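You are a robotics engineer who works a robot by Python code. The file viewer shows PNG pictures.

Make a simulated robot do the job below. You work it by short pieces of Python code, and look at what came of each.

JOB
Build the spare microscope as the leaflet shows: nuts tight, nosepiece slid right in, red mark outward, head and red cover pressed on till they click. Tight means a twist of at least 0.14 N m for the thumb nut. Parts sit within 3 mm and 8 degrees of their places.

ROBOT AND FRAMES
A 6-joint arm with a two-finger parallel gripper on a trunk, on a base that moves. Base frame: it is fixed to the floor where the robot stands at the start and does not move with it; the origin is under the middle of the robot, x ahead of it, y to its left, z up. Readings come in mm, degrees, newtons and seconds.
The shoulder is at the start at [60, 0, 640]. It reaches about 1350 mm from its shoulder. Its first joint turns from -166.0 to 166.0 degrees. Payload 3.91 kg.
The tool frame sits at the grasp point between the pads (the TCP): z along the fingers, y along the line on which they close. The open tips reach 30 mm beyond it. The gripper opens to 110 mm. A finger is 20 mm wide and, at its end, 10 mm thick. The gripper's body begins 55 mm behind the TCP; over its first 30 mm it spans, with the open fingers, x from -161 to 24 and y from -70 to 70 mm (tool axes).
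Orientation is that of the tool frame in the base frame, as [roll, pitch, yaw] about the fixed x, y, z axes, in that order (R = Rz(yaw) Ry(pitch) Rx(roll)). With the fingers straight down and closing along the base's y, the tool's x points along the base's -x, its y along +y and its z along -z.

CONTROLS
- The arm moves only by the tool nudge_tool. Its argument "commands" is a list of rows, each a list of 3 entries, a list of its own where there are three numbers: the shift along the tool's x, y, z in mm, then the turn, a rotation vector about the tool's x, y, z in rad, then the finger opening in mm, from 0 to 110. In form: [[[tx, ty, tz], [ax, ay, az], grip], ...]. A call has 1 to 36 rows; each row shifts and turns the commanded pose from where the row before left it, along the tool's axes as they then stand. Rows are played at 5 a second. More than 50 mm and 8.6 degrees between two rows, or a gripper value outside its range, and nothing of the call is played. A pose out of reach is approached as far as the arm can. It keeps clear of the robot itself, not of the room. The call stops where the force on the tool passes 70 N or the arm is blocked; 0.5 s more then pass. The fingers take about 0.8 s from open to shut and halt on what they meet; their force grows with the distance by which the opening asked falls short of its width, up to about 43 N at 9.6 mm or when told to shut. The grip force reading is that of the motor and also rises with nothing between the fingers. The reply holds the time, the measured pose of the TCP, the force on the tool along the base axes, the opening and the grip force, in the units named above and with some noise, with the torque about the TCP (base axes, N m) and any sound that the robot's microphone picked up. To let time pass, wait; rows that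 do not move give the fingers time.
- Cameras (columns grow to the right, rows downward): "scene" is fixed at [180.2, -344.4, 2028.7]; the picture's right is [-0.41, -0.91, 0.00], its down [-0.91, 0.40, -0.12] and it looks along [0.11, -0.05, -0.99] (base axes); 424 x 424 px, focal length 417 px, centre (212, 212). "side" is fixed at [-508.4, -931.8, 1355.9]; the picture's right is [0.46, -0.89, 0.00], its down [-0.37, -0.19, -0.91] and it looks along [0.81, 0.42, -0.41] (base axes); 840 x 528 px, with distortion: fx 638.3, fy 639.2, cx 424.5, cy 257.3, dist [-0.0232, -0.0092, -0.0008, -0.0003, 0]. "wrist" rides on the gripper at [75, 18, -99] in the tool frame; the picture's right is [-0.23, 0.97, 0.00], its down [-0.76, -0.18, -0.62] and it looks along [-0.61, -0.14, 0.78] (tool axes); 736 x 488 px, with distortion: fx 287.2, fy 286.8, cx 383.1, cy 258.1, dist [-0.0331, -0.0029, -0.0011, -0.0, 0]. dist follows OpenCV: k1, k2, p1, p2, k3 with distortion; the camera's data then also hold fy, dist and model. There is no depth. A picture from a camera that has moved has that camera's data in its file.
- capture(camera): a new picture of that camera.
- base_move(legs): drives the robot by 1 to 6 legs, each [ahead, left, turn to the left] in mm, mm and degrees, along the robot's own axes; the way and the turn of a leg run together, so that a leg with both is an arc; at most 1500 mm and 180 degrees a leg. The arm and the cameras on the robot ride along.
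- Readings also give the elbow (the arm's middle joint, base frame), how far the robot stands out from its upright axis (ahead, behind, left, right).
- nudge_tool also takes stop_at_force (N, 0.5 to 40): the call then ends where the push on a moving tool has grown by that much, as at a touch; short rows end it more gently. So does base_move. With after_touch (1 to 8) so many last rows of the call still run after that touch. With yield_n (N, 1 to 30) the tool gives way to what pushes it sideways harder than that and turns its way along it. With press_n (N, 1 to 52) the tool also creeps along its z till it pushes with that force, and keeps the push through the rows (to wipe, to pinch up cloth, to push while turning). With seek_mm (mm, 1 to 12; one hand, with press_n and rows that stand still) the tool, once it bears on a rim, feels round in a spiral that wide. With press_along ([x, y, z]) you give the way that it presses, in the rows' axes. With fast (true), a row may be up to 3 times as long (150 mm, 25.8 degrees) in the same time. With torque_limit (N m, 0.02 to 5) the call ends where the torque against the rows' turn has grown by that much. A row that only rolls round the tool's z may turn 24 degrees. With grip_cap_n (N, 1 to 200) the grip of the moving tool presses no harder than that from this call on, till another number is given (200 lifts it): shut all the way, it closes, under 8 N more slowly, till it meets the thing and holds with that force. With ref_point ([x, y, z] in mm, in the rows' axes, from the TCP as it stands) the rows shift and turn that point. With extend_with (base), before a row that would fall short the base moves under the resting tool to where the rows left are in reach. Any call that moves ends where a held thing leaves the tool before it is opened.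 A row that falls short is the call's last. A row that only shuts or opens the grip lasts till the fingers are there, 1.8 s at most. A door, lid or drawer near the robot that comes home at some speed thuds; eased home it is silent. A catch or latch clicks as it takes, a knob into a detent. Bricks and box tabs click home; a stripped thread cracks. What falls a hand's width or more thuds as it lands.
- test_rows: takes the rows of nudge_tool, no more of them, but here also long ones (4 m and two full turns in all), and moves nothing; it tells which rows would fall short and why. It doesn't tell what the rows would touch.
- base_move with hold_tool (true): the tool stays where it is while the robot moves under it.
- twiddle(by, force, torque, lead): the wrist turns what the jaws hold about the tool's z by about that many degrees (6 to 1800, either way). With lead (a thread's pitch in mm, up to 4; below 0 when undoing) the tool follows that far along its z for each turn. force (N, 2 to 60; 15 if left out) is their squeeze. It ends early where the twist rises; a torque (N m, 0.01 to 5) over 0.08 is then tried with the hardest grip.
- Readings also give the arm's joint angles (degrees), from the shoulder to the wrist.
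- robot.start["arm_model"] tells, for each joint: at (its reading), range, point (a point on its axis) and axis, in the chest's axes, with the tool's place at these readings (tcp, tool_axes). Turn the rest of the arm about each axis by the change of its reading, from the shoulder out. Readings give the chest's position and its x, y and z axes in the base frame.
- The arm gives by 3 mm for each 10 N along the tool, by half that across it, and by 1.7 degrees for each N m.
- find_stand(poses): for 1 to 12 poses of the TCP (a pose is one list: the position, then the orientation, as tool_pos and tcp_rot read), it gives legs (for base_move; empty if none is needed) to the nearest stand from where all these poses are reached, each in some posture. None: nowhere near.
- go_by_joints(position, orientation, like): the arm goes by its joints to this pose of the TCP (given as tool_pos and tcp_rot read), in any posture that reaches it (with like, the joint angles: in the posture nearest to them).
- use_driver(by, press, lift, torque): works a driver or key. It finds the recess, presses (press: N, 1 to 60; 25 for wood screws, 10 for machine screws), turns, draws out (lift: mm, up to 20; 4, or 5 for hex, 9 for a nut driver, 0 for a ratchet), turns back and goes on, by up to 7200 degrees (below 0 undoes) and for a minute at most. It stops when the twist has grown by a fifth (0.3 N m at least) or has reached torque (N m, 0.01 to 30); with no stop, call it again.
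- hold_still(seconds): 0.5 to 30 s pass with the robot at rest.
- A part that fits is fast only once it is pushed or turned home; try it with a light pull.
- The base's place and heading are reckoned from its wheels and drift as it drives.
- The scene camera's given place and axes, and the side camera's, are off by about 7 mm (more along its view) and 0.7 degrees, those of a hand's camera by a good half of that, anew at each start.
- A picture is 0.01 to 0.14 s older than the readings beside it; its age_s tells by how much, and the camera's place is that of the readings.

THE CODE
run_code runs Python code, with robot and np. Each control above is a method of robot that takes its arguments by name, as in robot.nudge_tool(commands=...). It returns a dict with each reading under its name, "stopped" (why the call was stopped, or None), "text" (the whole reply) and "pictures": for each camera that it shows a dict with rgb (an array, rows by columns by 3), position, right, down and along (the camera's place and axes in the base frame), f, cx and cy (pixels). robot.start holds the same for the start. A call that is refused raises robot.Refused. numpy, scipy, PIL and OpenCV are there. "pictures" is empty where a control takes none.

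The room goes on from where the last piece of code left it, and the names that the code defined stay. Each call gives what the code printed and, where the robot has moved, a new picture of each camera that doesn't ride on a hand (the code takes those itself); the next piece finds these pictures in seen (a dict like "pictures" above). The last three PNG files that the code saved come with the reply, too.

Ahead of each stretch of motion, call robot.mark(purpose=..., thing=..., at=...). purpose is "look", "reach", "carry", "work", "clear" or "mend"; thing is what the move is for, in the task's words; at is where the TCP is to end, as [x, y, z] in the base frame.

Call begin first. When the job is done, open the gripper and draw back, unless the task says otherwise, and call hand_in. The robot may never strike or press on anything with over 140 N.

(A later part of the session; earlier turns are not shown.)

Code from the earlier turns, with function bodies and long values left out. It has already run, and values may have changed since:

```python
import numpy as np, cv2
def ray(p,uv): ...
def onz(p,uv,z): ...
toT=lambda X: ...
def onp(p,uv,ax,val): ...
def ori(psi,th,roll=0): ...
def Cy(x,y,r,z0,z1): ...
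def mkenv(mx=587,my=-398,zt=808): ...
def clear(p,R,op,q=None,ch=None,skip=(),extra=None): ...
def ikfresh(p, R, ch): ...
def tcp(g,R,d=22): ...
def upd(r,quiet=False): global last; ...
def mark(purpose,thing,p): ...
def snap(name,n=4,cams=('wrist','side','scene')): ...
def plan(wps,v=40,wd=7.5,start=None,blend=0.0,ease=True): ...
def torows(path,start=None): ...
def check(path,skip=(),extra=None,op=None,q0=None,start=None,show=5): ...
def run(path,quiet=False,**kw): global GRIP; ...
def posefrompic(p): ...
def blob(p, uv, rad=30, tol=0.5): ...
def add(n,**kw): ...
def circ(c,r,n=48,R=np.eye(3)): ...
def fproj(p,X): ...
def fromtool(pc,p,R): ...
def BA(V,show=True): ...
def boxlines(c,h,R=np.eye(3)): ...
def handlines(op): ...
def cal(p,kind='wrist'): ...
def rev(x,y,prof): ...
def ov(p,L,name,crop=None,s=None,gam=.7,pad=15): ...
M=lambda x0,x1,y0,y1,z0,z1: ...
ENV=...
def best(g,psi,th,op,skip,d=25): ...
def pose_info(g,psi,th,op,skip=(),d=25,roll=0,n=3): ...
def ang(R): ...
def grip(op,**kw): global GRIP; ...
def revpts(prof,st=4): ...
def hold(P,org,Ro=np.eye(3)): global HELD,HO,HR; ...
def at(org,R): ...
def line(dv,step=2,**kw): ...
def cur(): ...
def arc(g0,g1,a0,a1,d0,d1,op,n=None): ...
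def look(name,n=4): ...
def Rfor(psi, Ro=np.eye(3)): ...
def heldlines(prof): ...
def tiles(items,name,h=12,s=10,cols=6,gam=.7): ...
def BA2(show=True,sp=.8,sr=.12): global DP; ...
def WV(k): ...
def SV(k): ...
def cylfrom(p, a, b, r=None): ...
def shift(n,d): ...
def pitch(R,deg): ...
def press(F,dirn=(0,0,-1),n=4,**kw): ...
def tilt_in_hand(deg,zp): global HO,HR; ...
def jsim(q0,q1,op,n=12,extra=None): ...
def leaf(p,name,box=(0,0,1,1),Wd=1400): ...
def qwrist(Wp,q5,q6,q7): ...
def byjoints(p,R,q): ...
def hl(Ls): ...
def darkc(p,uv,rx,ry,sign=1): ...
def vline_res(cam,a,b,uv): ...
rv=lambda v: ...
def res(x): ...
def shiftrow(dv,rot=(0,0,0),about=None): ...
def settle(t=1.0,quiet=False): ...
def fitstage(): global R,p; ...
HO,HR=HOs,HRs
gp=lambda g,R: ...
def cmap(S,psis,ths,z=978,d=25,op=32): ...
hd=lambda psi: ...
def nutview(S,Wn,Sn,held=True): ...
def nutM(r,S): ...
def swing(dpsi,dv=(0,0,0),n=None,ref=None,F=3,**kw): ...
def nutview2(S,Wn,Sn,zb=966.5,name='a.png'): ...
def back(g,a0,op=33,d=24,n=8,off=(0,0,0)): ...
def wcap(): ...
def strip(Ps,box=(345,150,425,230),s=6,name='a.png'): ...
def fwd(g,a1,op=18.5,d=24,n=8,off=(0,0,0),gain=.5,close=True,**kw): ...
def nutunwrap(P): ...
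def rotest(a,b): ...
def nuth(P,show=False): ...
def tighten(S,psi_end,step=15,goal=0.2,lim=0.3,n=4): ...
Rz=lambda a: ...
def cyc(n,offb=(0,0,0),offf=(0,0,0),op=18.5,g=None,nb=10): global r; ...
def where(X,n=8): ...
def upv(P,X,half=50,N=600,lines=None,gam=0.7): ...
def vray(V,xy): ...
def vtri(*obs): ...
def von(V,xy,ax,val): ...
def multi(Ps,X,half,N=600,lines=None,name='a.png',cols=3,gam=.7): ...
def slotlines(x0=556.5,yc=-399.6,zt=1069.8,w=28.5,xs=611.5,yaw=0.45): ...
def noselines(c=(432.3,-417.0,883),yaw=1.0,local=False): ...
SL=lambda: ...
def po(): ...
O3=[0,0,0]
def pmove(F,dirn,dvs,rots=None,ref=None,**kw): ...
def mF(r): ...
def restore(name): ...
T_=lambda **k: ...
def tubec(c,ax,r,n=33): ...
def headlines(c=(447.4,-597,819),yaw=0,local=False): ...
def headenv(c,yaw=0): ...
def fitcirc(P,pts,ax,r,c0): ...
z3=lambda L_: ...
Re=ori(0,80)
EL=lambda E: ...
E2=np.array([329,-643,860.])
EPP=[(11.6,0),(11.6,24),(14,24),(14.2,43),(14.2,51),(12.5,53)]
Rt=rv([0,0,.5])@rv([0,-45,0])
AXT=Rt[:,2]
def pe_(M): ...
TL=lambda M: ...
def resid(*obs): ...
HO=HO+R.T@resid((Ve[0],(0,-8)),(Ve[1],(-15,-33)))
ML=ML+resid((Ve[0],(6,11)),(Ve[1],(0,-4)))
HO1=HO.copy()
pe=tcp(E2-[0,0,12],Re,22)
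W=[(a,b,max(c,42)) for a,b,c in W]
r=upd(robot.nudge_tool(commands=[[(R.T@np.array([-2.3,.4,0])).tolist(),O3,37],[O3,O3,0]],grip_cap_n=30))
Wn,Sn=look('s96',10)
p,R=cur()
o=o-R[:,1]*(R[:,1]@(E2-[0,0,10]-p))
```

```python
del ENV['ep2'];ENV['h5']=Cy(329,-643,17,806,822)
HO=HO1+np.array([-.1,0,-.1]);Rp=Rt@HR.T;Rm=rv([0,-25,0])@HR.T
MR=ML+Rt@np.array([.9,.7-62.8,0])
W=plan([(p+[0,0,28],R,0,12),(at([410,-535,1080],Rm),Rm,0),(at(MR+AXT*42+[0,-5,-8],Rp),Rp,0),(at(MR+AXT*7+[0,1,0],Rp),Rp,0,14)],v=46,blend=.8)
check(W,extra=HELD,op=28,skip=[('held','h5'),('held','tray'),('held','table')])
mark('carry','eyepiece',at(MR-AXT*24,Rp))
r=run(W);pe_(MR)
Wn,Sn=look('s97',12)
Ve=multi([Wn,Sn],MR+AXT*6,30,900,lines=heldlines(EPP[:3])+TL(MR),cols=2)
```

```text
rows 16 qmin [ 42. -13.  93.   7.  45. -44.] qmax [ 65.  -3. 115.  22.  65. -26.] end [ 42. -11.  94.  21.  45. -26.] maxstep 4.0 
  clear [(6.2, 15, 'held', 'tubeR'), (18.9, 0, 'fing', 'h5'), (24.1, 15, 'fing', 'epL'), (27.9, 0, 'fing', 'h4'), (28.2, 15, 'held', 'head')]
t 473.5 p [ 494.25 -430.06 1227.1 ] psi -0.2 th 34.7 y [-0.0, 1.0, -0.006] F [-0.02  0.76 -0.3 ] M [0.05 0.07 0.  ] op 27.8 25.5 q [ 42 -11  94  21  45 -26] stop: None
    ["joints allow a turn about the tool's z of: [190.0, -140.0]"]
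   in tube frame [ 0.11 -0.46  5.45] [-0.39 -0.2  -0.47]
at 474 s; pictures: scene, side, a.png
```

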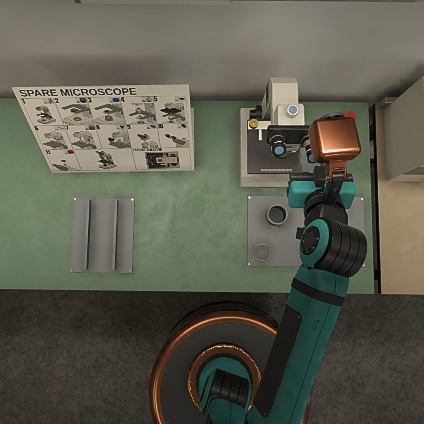

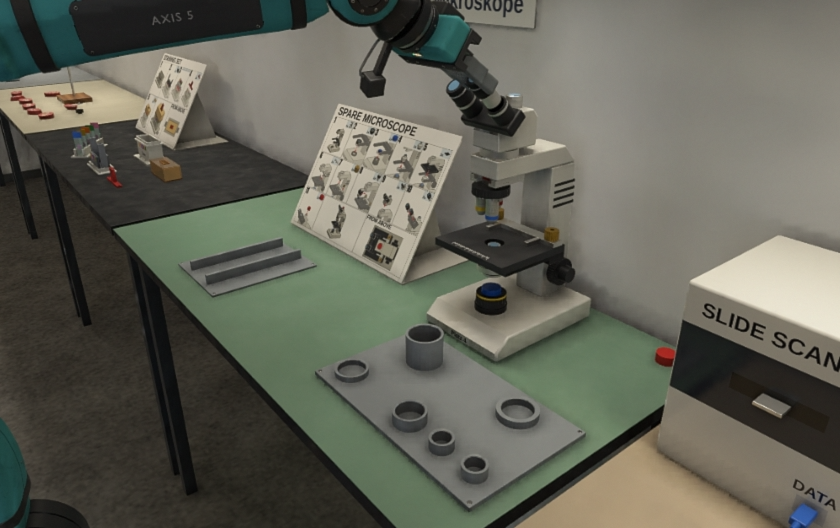

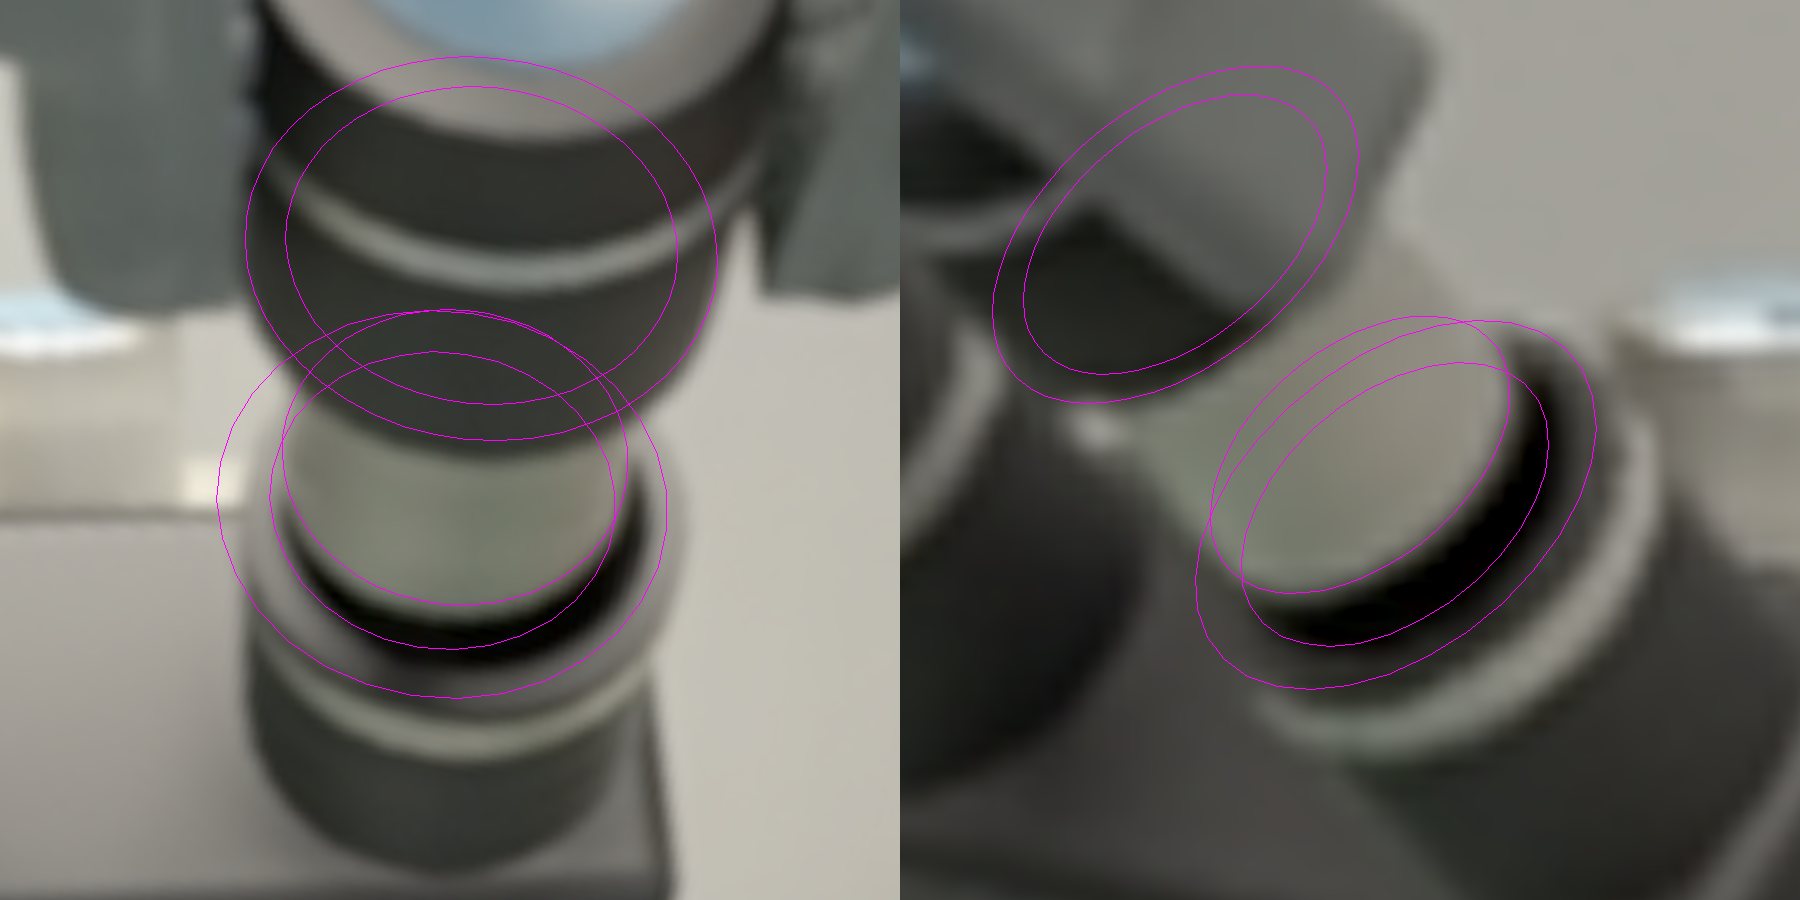

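```python
off=pe_(MR)+Rt.T@resid((Ve[0],(-21,1)),(Ve[1],(6,4)));print(off)
r=pmove(3,-AXT,[Rt@np.array([np.clip(-.6*(off[0]-.3),-.6,.6),-.3*off[1],0])]+[O3]*8);o=pe_(MR);Ft=Rt.T@(np.array(toT(r['ft_force']))+[0,0,.7]);print(Rt.T@(mF(r)+[0,0,.7]),Ft)
if o[2]<-2.5 and Ft[2]<2:
    r=pmove(4,-AXT,[-AXT*1.5+Rt@(np.clip(Ft*.02,-.08,.08)*[1,1,0])]*6+[O3]*7);pe_(MR);print(Rt.T@(mF(r)+[0,0,.7]))
Wn,Sn=look('s98',8)
Ve=multi([Wn,Sn],MR+AXT*6,30,900,lines=heldlines(EPP[:3])+TL(MR),cols=2)
```

```text
in tube frame [ 0.11 -0.46  5.45] [-0.39 -0.2  -0.47]
   resid [ 1.8   1.24 -0.57] fit [ 0.    0.1   0.01 -0.1 ]
[0.99 0.76 3.78]
t 475.5 p [ 500.19 -431.53 1220.3 ] psi -0.3 th 34.7 y [-0.0, 1.0, -0.007] F [-0.45 -1.42  0.  ] M [-0.03 -0.03 -0.07] op 27.8 25.5 q [ 42 -10  94  21  44 -26] stop: None
    ['mean force: [-0.18, -0.33, -0.22]', "joints allow a turn about the tool's z of: [190.0, -140.0]"]
   in tube frame [-0.5  -2.01 -3.55] [-0.42 -0.2  -0.42]
[ 0.32 -0.37  0.36] [ 0.17 -1.41  0.82]
t 478.4 p [ 513.98 -429.97 1206.8 ] psi -0.1 th 34.6 y [-0.002, 1.0, -0.006] F [-0.31 -2.45  1.9 ] M [-0.07 -0.06 -0.05] op 27.8 25.3 q [ 41 -10  95  21  42 -26] stop: None
    ['mean force: [-0.73, -1.96, 0.99]', "joints allow a turn about the tool's z of: [190.0, -140.0]"]
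   in tube frame [ -0.18  -0.46 -22.85] [-0.32 -0.3  -0.4 ]
[ 1.29 -2.09  1.1 ]
at 478 s; pictures: scene, side, a.png
```

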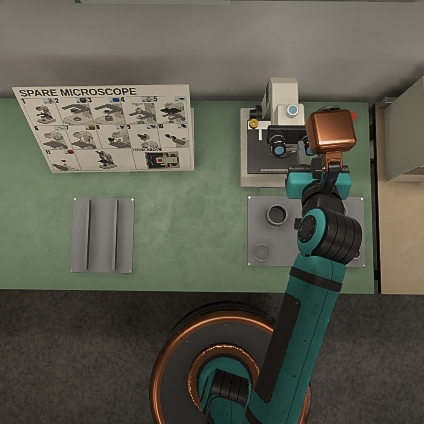

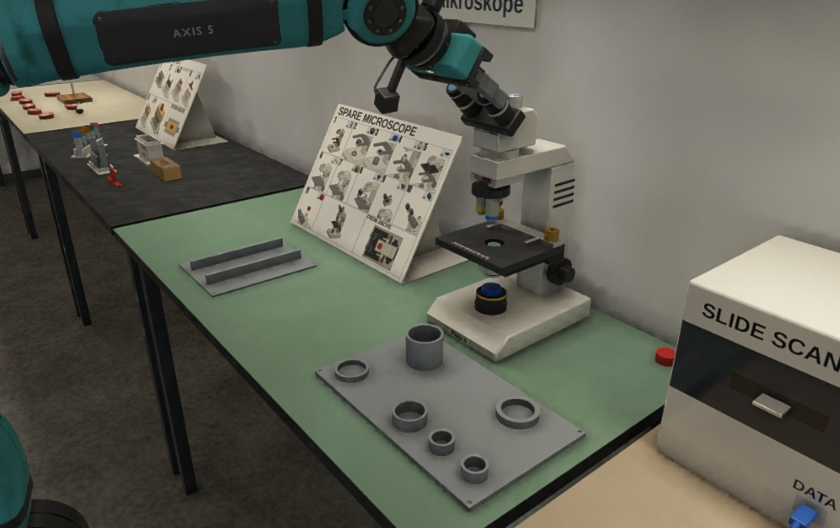

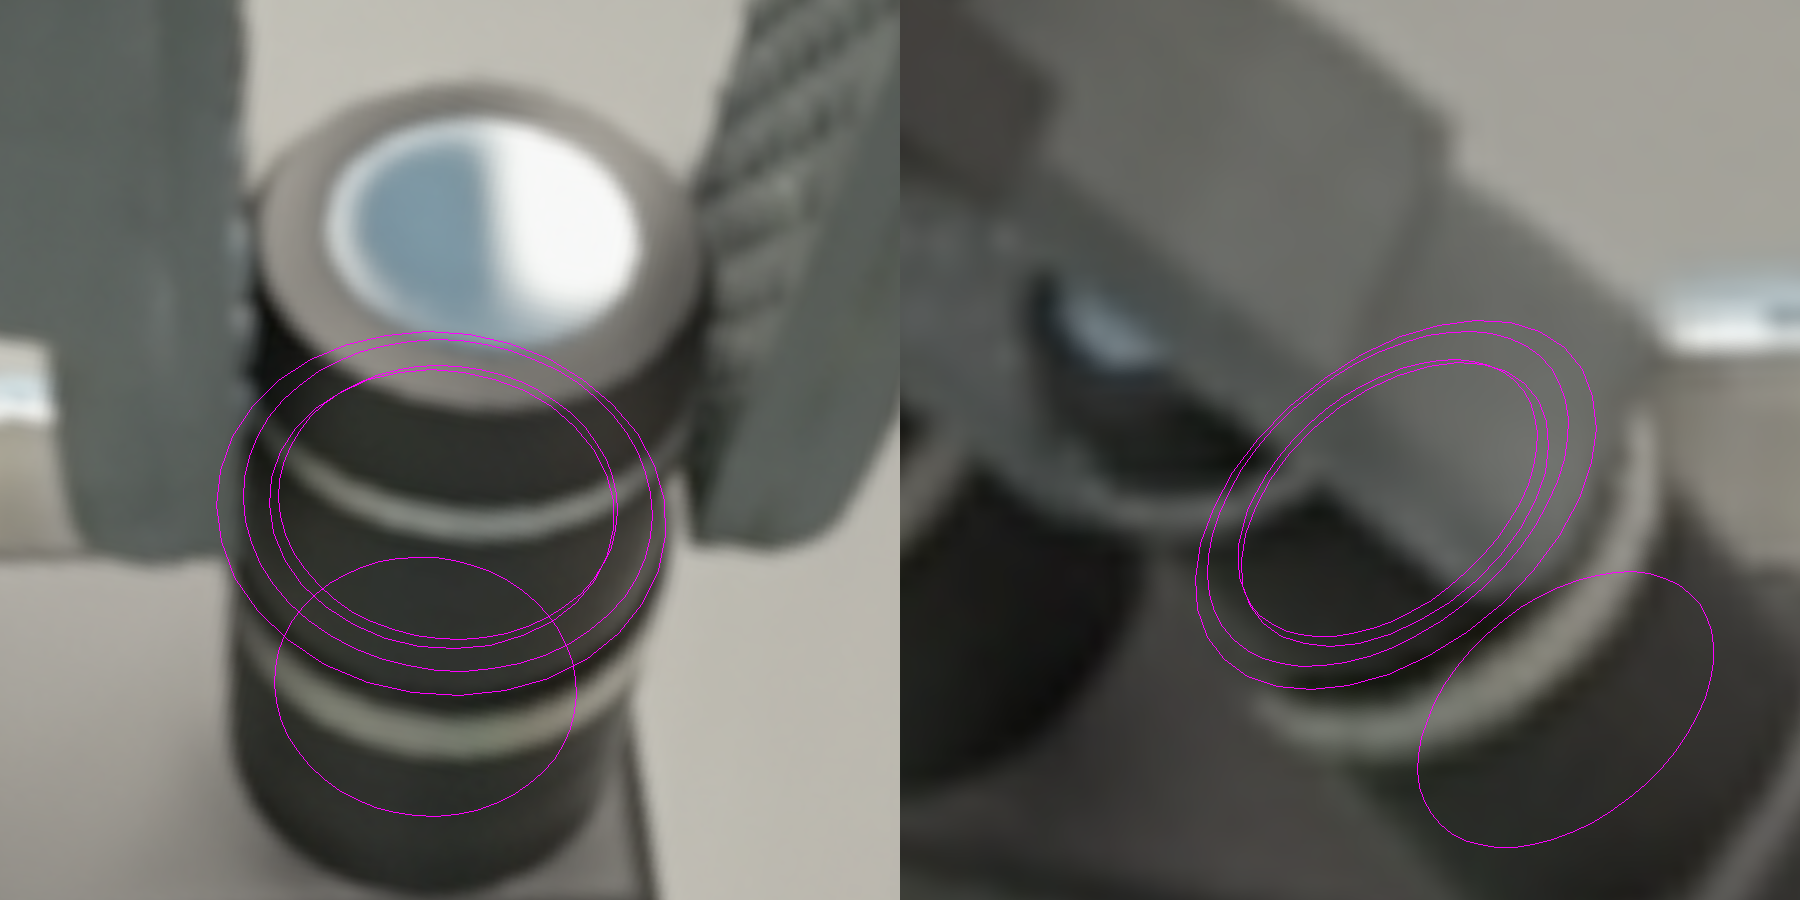

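```python
r=pmove(4,-AXT,[O3]*4);pe_(MR);print(Rt.T@(mF(r)+[0,0,.7]))
ENV['epR']=('c',MR+AXT*14.5,np.array([14.3,14.5]),Rt)
RC=np.array([732.5,-640.3,815.]);PT=np.array([612.8,-398.2,1184.3])
for psi in (-30,-20,-10,0,10):
    for th in (36,42,48):
        pose_info(RC,psi,th,50,skip=('red',('fing','table')),d=24)
print()
for psi in (-60,-45,0,30,45,60,75):
    for th in (40,48):
        pose_info(PT+[0,0,3],psi,th,48,skip=('headT',('fing','head')),d=24)
_=multi([WV('s58'),WV('s59'),SV('s97')],RC-[0,0,7],25,600,lines=[circ(RC,16),circ(RC-[0,0,14.5],16)])
```

```text
t 479.4 p [ 513.98 -429.97 1206.8 ] psi -0.1 th 34.5 y [-0.002, 1.0, -0.006] F [-1.69 -2.31  4.5 ] M [-0.03 -0.06 -0.03] op 27.8 25.1 q [ 41 -10  95  21  42 -26] stop: None
    ['mean force: [-1.89, -1.56, 2.94]', "joints allow a turn about the tool's z of: [190.0, -140.0]"]
   in tube frame [ -0.07  -0.46 -22.84] [-0.32 -0.4  -0.4 ]
[ 1.8  -2.19  3.35]
-30 36 [[45, 20, 100, -49, 10, 55], [45, 20, 100, 131, -10, -126]] [(7.4, 'fore', 'stageS'), (13.3, 'cam', 'table'), (18.9, 'wrist', 'stageS')]
-30 42 [[45, 21, 97, -25, 16, 30], [45, 21, 97, 155, -16, -150]] [(14.3, 'copper', 'wall'), (19.0, 'fore', 'stageS'), (19.9, 'coplens', 'wall')]
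-30 48 [[45, 21, 94, -15, 24, 20], [45, 21, 94, 165, -24, -160]] [(-2.3, 'copper', 'wall'), (4.0, 'coplens', 'wall'), (30.6, 'fing', 'wall')]
-20 36 [[47, 20, 100, 22, 7, -24], [47, 20, 100, -157, -7, 156]] [(13.3, 'cam', 'table'), (34.0, 'cambr', 'table'), (35.3, 'fore', 'stageS')]
-20 42 [[47, 20, 97, 9, 15, -11], [47, 20, 97, -171, -15, 169]] [(17.4, 'copper', 'wall'), (18.8, 'coplens', 'wall'), (29.4, 'cam', 'table')]
-20 48 [[47, 21, 94, 5, 23, -7], [47, 21, 94, -175, -23, 173]] [(-0.6, 'copper', 'wall'), (1.3, 'coplens', 'wall'), (35.3, 'fing', 'wall')]
-10 36 [[50, 20, 99, 60, 15, -69], [50, 20, 99, -120, -15, 111]] [(13.3, 'cam', 'table'), (34.0, 'cambr', 'table'), (37.3, 'coplens', 'wall')]
-10 42 [[50, 21, 96, 36, 19, -45], [50, 21, 96, -144, -19, 135]] [(18.4, 'coplens', 'wall'), (21.7, 'copper', 'wall'), (29.4, 'cam', 'table')]
-10 48 [[49, 22, 93, 23, 26, -32], [49, 22, 93, -157, -26, 148]] [(0.0, 'coplens', 'wall'), (2.9, 'copper', 'wall'), (40.6, 'fing', 'wall')]
0 36 [[52, 21, 98, 67, 24, -82], [52, 21, 98, -113, -24, 98]] [(13.3, 'cam', 'table'), (34.0, 'cambr', 'table'), (37.9, 'coplens', 'wall')]
0 42 [[52, 22, 95, 49, 27, -64], [52, 22, 95, -131, -27, 116]] [(18.8, 'coplens', 'wall'), (27.1, 'copper', 'wall'), (29.4, 'cam', 'table')]
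0 48 [[51, 23, 92, 35, 32, -51], [51, 23, 92, -145, -32, 129]] [(0.1, 'coplens', 'wall'), (8.0, 'copper', 'wall'), (44.7, 'cam', 'table')]
10 36 [[54, 23, 95, 67, 34, -89], [54, 23, 95, -113, -34, 91]] [(13.3, 'cam', 'table'), (25.5, 'fore', 'scanner'), (31.1, 'wrist', 'scanner')]
10 42 [[54, 23, 93, 53, 36, -76], [54, 23, 93, -126, -36, 104]] [(19.5, 'coplens', 'wall'), (22.8, 'copper', 'wall'), (28.1, 'fore', 'scanner')]
10 48 [[53, 24, 90, 42, 39, -65], [53, 24, 90, -138, -39, 115]] [(1.1, 'coplens', 'wall'), (3.9, 'copper', 'wall'), (30.1, 'wrist', 'scanner')]

-60 40 [[21, 6, 77, -45, 75, 67], [21, 6, 77, 135, -75, -113]] [(5.8, 'fing', 'bino'), (9.3, 'body', 'epL'), (13.7, 'fing', 'tubeR')]
-60 48 [[23, 8, 72, -37, 79, 62], [23, 8, 72, 143, -79, -118]] [(5.5, 'fing', 'bino'), (14.1, 'fing', 'tubeR'), (18.1, 'body', 'epL')]
-45 40 [[23, 3, 81, -38, 63, 54], [23, 3, 81, 142, -63, -126]] [(7.9, 'body', 'epL'), (9.3, 'fing', 'bino'), (14.6, 'fing', 'tubeR')]
-45 48 [[25, 5, 76, -30, 69, 48], [25, 5, 76, 150, -69, -132]] [(8.7, 'fing', 'bino'), (14.4, 'fing', 'tubeR'), (19.1, 'body', 'epL')]
0 40 [[36, -1, 86, 12, 47, -16], [36, -1, 86, -168, -47, 164]] [(8.0, 'body', 'epR'), (9.1, 'body', 'epL'), (19.3, 'fing', 'epR')]
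0 48 [[35, 1, 80, 9, 57, -13], [35, 1, 80, -171, -57, 167]] [(19.6, 'body', 'epR'), (20.7, 'body', 'epL'), (25.3, 'fing', 'bino')]
30 40 [[43, 3, 81, 40, 64, -56], [43, 3, 81, -140, -64, 124]] [(10.3, 'body', 'epR'), (14.1, 'fing', 'bino'), (15.1, 'fing', 'tubeL')]
30 48 [[42, 5, 76, 32, 71, -50], [42, 5, 76, -148, -71, 130]] [(13.6, 'fing', 'bino'), (17.9, 'fing', 'tubeL'), (21.1, 'fing', 'epL')]
45 40 [[46, 7, 76, 46, 77, -69], [46, 7, 76, -134, -77, 111]] [(7.2, 'body', 'epR'), (9.5, 'fing', 'bino'), (14.8, 'fing', 'tubeL')]
45 48 [[44, 9, 72, 38, 81, -64], [44, 9, 72, -142, -81, 116]] [(9.0, 'fing', 'bino'), (14.6, 'fing', 'tubeL'), (18.5, 'body', 'epR')]
60 40 [[47, 12, 70, 49, 89, -79], [47, 12, 70, -131, -89, 101]] [(5.9, 'fing', 'bino'), (8.5, 'body', 'epR'), (13.7, 'fing', 'tubeL')]
60 48 [[45, 13, 66, 41, 92, -76], [45, 13, 66, -139, -92, 104]] [(5.6, 'fing', 'bino'), (14.0, 'fing', 'tubeL'), (17.5, 'body', 'epR')]
75 40 [[47, 17, 63, 51, 102, -87], [47, 17, 63, -129, -102, 93]] [(3.8, 'fing', 'bino'), (15.7, 'fing', 'tubeR'), (16.9, 'fing', 'epR')]
75 48 [[45, 17, 60, 43, 103, -85], [45, 17, 60, -137, -103, 95]] [(3.8, 'fing', 'bino'), (17.7, 'fing', 'tubeL'), (19.0, 'fing', 'tubeR')]
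at 479 s; pictures: scene, side, a.png
```

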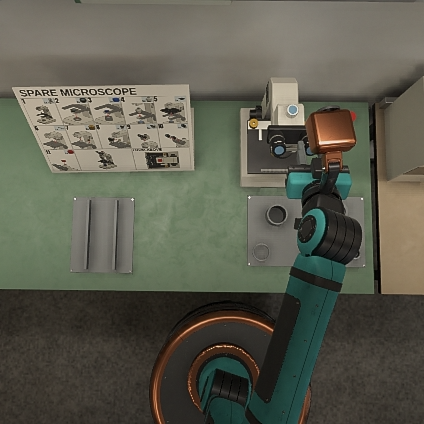

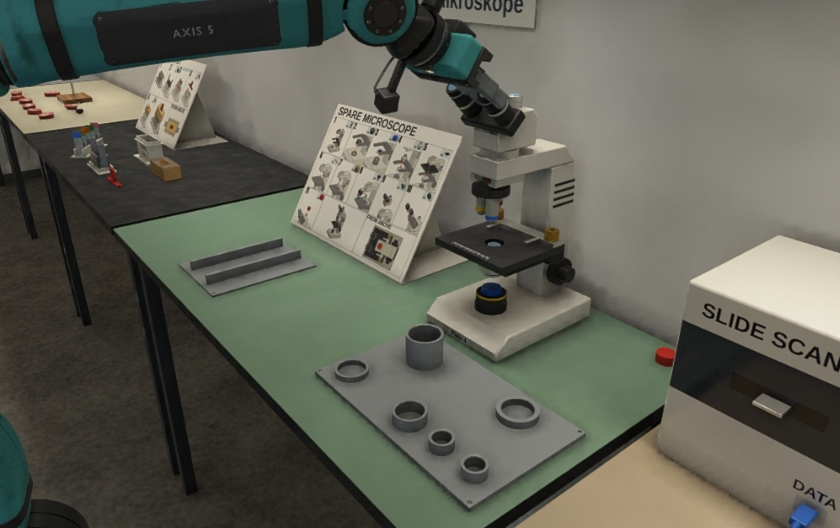

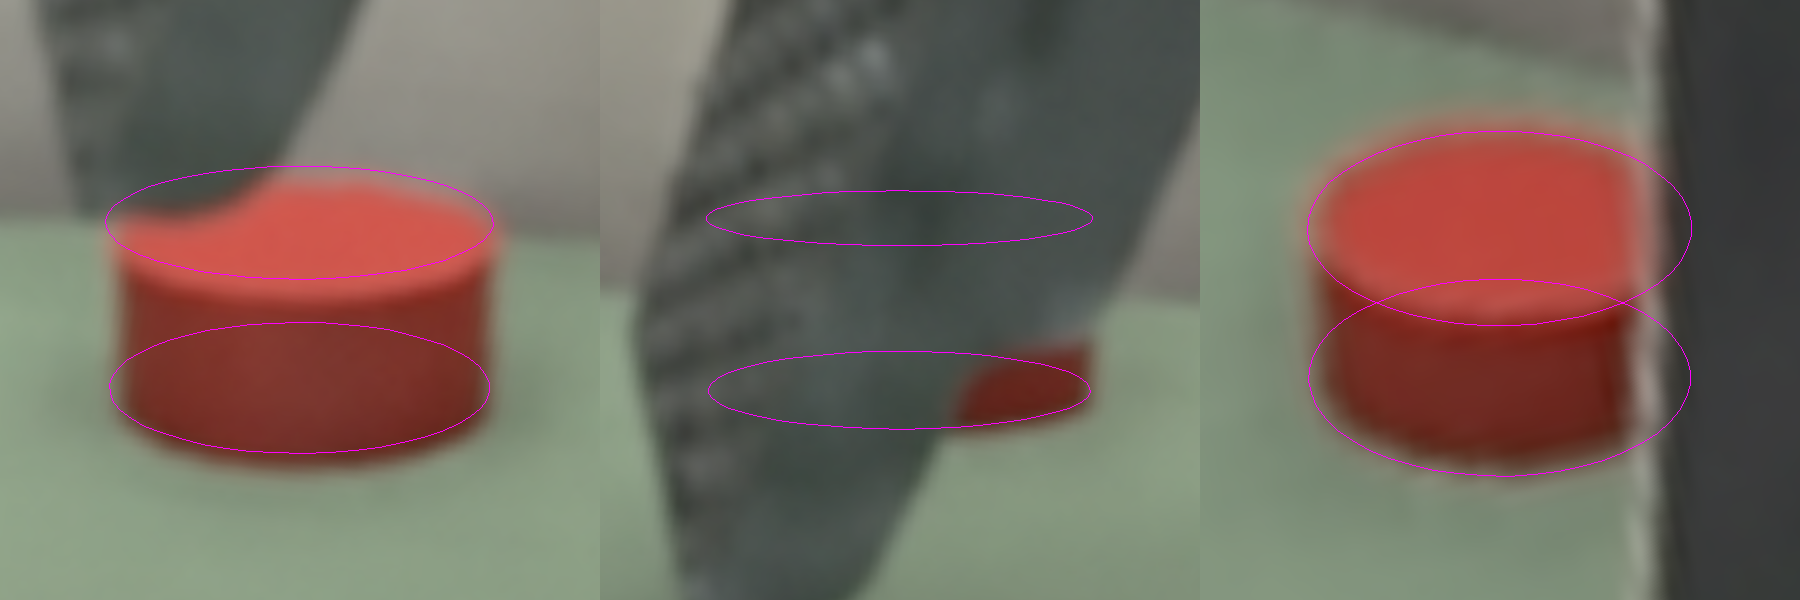

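```python
print('table rear edge',onz(WV('s58'),(380,194),799),onz(Sn,(620,325),800.5),onz(Sn,(650,339),800.5),ENV['wall'][1]-ENV['wall'][2])
for psi in (0,8,15,22): pose_info(PT+[0,0,3],psi,41,46,skip=('headT',('fing','head')),d=25)
p,R=cur();Rc=ori(0,41);pc=tcp(RC+[0,0,.5],Rc,24)
W=[(p,R,44)]+plan([(p+AXT*36,R,44,18),(np.array([500,-540,1190.]),ori(0,38),48),(np.array([640,-630,1000.]),Rc,50),(pc+[-8,0,38],Rc,50,32)],v=48,blend=.8)
W=[(a,b,max(c,44)) for a,b,c in W]
check(W,skip=('red',),show=8)
```

```text
table rear edge [ 782.57 -565.63  799.  ] [ 769.03 -530.39  800.5 ] [ 770.03 -588.73  800.5 ] [  790.5 -1998.3     1.3]
0 41 [[36, -1, 85, 12, 48, -15], [36, -1, 85, -168, -48, 165]] [(9.7, 'body', 'epR'), (10.7, 'body', 'epL'), (20.8, 'fing', 'epR')]
8 41 [[38, 0, 84, 21, 51, -28], [38, 0, 84, -159, -51, 152]] [(9.6, 'body', 'epL'), (11.5, 'body', 'epR'), (19.1, 'fing', 'epL')]
15 41 [[40, 1, 83, 28, 55, -38], [40, 1, 83, -152, -55, 142]] [(10.9, 'body', 'epL'), (12.6, 'body', 'epR'), (17.8, 'fing', 'tubeL')]
22 41 [[42, 2, 82, 34, 59, -47], [42, 2, 82, -146, -59, 133]] [(12.7, 'body', 'epR'), (13.8, 'body', 'epL'), (16.6, 'fing', 'tubeL')]
rows 17 qmin [ 41. -11.  93.  21.  29. -62.] qmax [ 54.  20.  95.  47.  48. -26.] end [ 52.  20.  94.  47.  29. -62.] maxstep 5.0 
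  clear [(-0.7, 4, 'fing', 'epR'), (10.9, 0, 'fing', 'tubeR'), (14.3, 0, 'fing', 'epL'), (17.6, 0, 'fing', 'tubeL'), (29.6, 0, 'fing', 'head'), (29.9, 16, 'coplens', 'wall'), (34.6, 0, 'fing', 'bino'), (38.4, 16, 'copper', 'wall')]
at 479 s; pictures: none, as the robot has not moved
```

```python
Xs=onp(Sn,(535.5,29),0,789) if False else None
d_=ray(Sn,(535.5,29));Xs=Sn['position']+d_*(789-Sn['position'][0])/d_[0];print(Xs)
ks=where(Xs,6)
Vw=multi([SV('s89')]+[WV(k) for k in ks[:5]],Xs,70,600)
W=[(p,R,44)]+plan([(p+AXT*52,R,44,20),(np.array([485,-540,1210.]),ori(0,38),48),(np.array([640,-630,1000.]),Rc,50),(pc+[-14,0,38],Rc,50,32)],v=48,blend=.7)
W=[(a,b,max(c,44)) for a,b,c in W]
check(W,skip=('red',),show=8)
```

```text
[ 789.   -271.29 1258.71]
(410, 's94', [485.0, 260.0], [390.0, -352.0, 1208.0])
(422, 's93', [482.0, 250.0], [377.0, -352.0, 1221.0])
(428, 's92', [479.0, 245.0], [370.0, -351.0, 1227.0])
(428, 's98', [532.0, 252.0], [389.0, -414.0, 1207.0])
(434, 's91', [480.0, 240.0], [364.0, -355.0, 1234.0])
(444, 's97', [525.0, 237.0], [370.0, -414.0, 1227.0])
rows 18 qmin [ 41. -11.  92.  21.  29. -63.] qmax [ 54.  19.  95.  47.  51. -26.] end [ 52.  19.  95.  47.  29. -63.] maxstep 5.0 
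  clear [(7.4, 0, 'fing', 'epR'), (10.9, 0, 'fing', 'tubeR'), (14.3, 0, 'fing', 'epL'), (17.6, 0, 'fing', 'tubeL'), (29.6, 0, 'fing', 'head'), (34.6, 0, 'fing', 'bino'), (35.9, 17, 'coplens', 'wall'), (41.0, 17, 'fing', 'table')]
at 479 s; pictures: a.png
```

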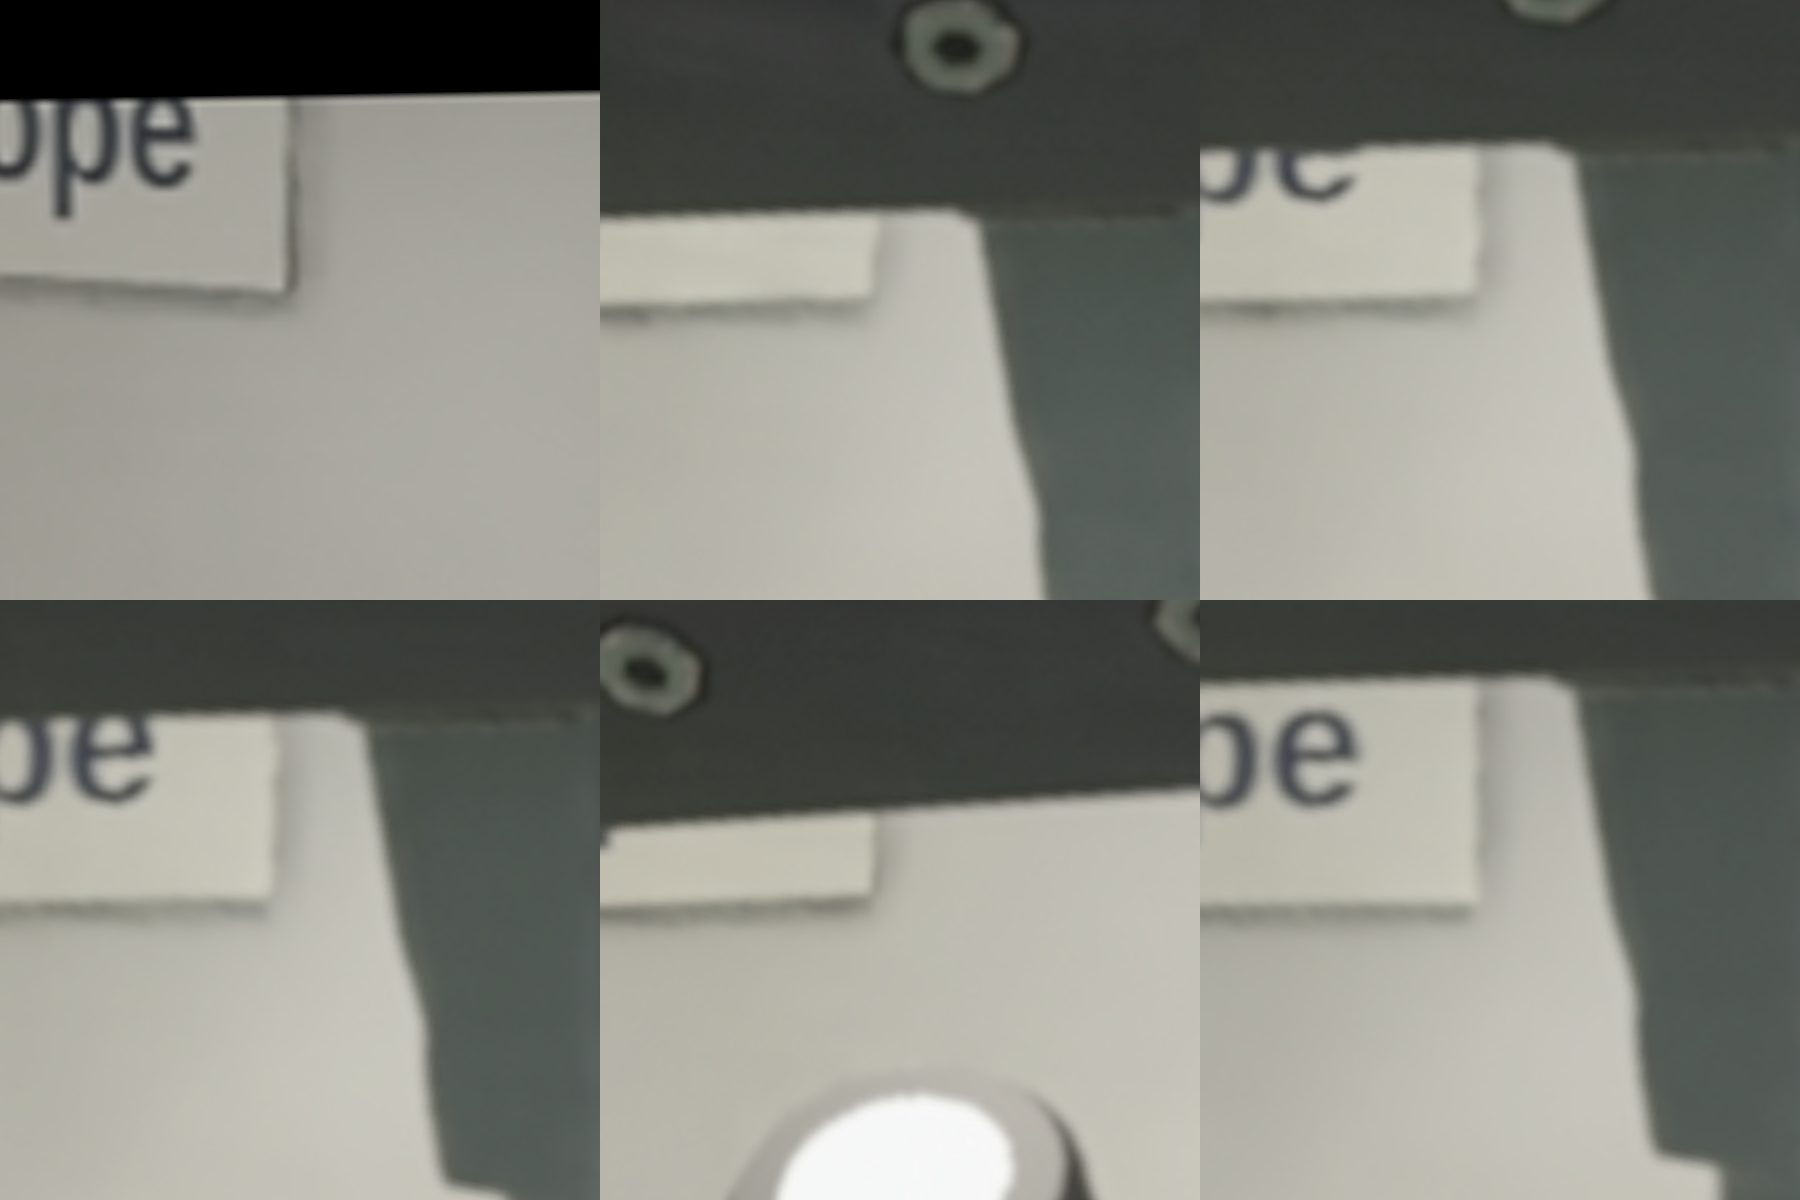

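```python
print(vtri((Vw[0],(290,292)),(Vw[1],(273,298)),(Vw[5],(277,303))))
mark('reach','red cover',pc)
r=run(W)
Wn,Sn=look('s99',10)
CL=lambda C:[circ(C,15.7),circ(C-[0,0,14],15.7)]
Vc=multi([Wn,Sn],RC-[0,0,7],35,900,lines=CL(RC),cols=2)
_=multi([Sn],[550,-398.4,1170],70,1000,name='b.png',lines=[tubec(M+AXT*29,AXT,12.5) for M in (ML,MR)])
```

```text
(array([ 793.28, -264.47, 1259.27]), [0.6, 0.66, 1.2])
t 484.2 p [ 702.34 -639.75  866.7 ] psi 0.1 th 41.5 y [-0.005, 1.0, -0.005] F [-0.54 -0.03  0.  ] M [ 0.04 -0.01  0.02] op 51.1 0.0 q [ 52  19  95  46  29 -62] stop: None
    ["joints allow a turn about the tool's z of: [230.0, -110.0]"]
at 484 s; pictures: scene, side, a.png, b.png
```

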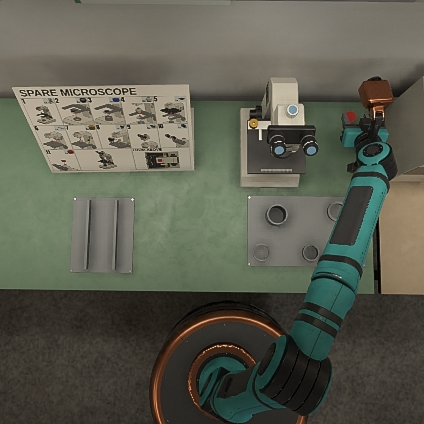

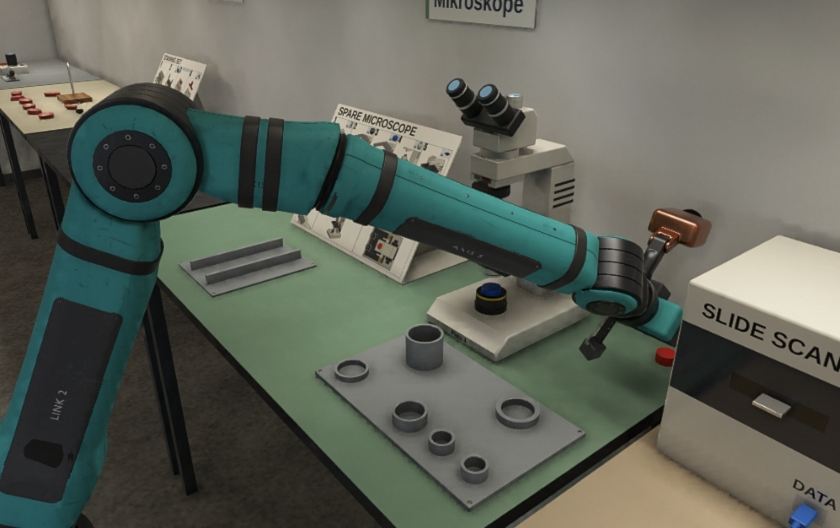

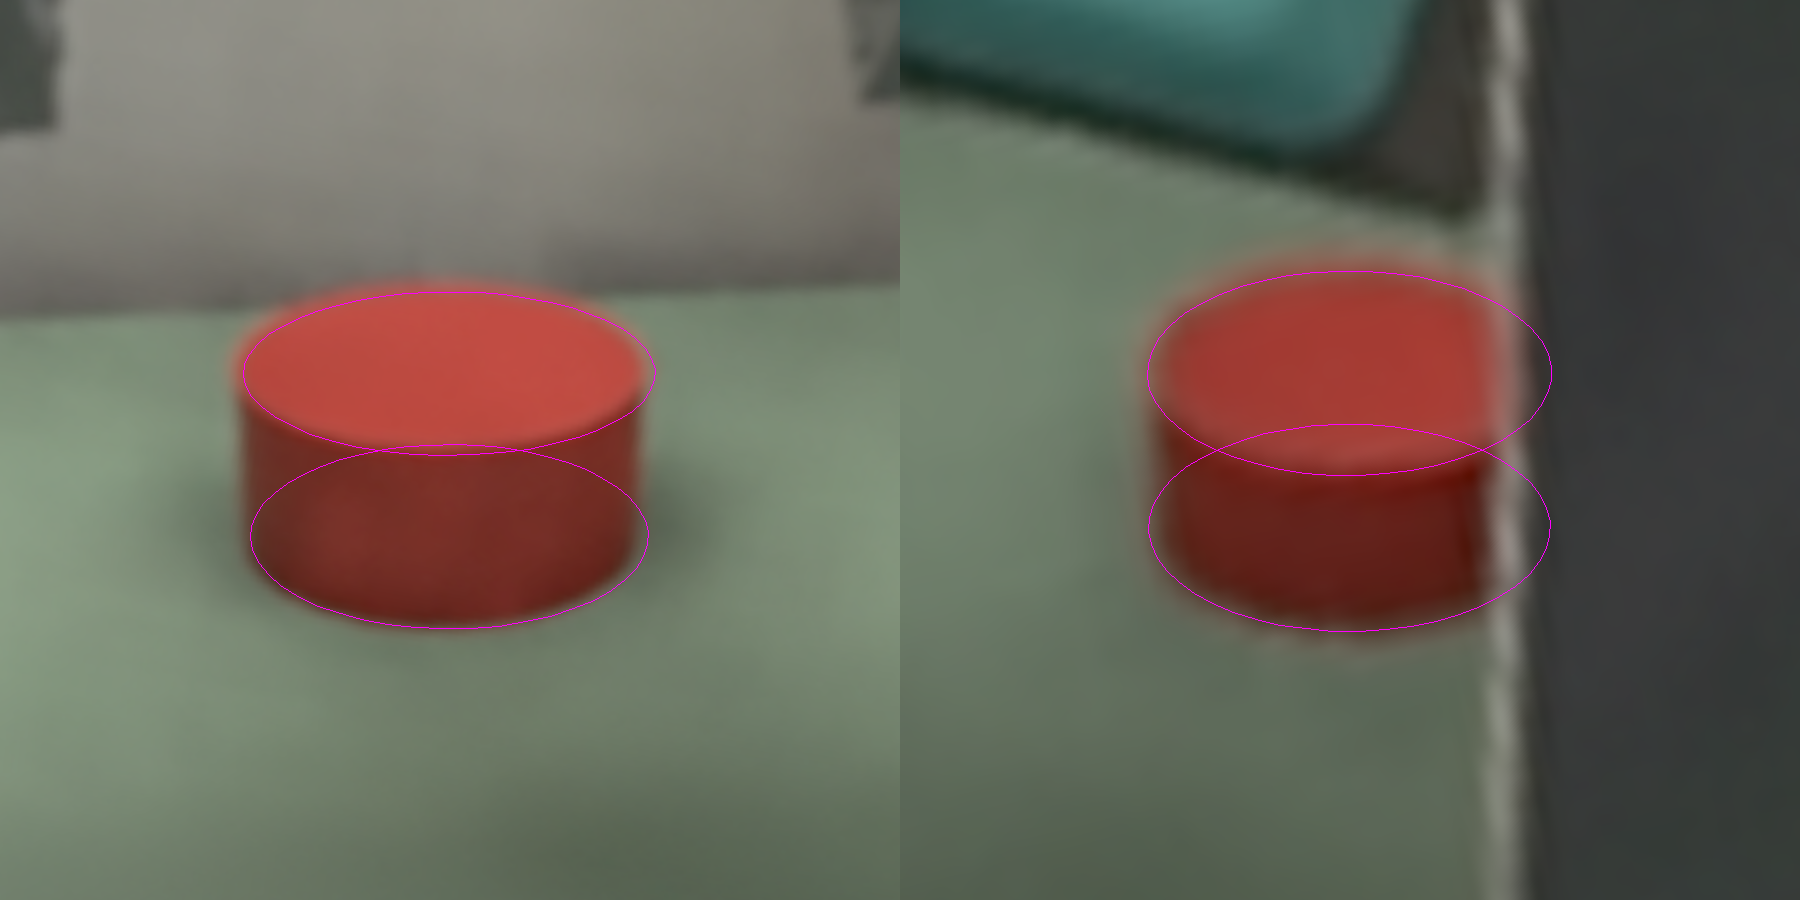

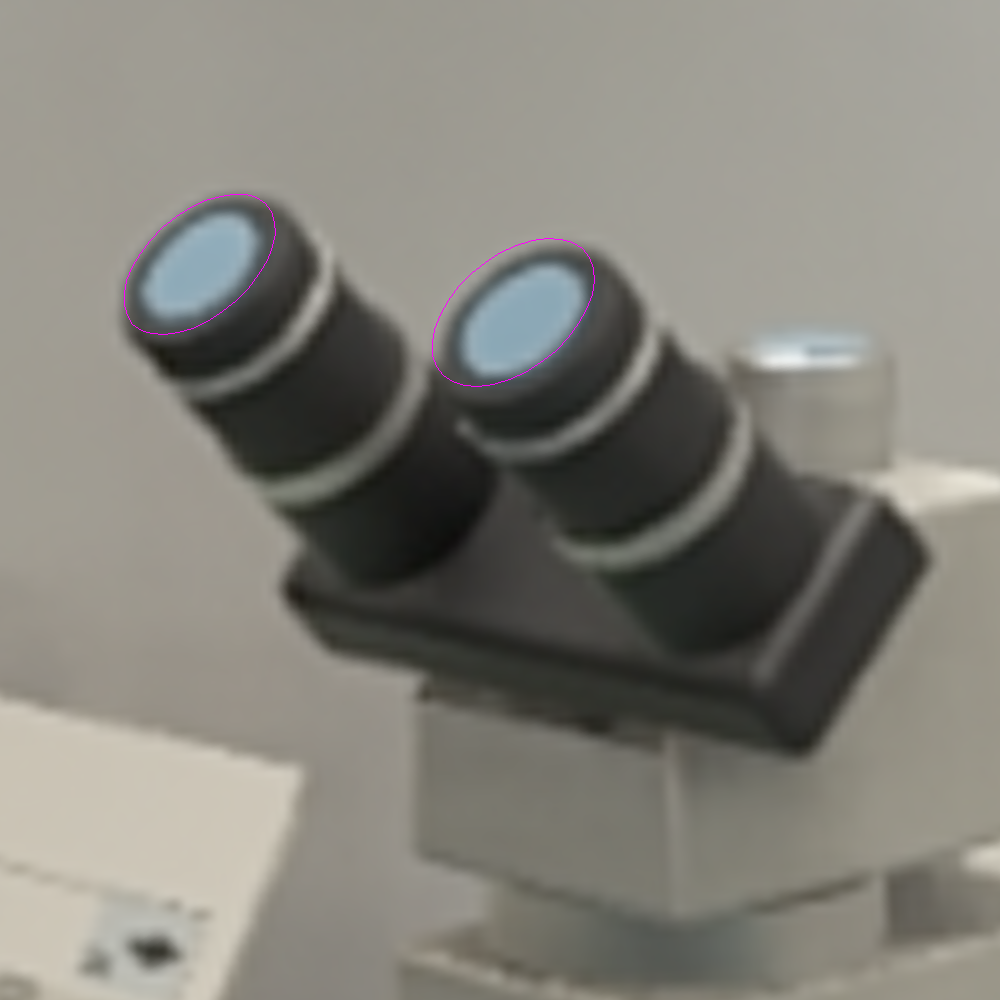

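```python
RC=np.array([732.7,-639.6,815.2]);pc=tcp(RC+[0,0,.6],Rc,23.5)
W=plan([(pc+[-2,0,9],Rc,47,16),(pc,Rc,45,7)])
check(W,skip=('red',))
r=run(W);p,R=cur();print(p-pc)
Wn,Sn=look('s100',8)
Vc=multi([Wn,Sn],RC-[0,0,7],35,900,lines=CL(RC),cols=2)
```

```text
rows 5 qmin [ 52.  19.  95.  46.  26. -67.] qmax [ 52.  21.  96.  51.  29. -62.] end [ 52.  21.  96.  51.  26. -67.] maxstep 2.0 
  clear [(3.0, 4, 'fing', 'table'), (21.4, 4, 'coplens', 'wall'), (27.3, 4, 'cam', 'table'), (29.8, 4, 'copper', 'wall'), (46.3, 4, 'fing', 'wall')]
t 485.8 p [ 715.06 -639.22  830.9 ] psi -0.0 th 41.1 y [0.003, 1.0, 0.003] F [-0.19  0.9   0.  ] M [ 0.   -0.01  0.02] op 45.3 0.0 q [ 52  21  96  51  26 -67] stop: None
    ["joints allow a turn about the tool's z of: [240.0, -100.0]"]
[ 0.1   0.38 -0.32]
at 486 s; pictures: scene, side, a.png
```

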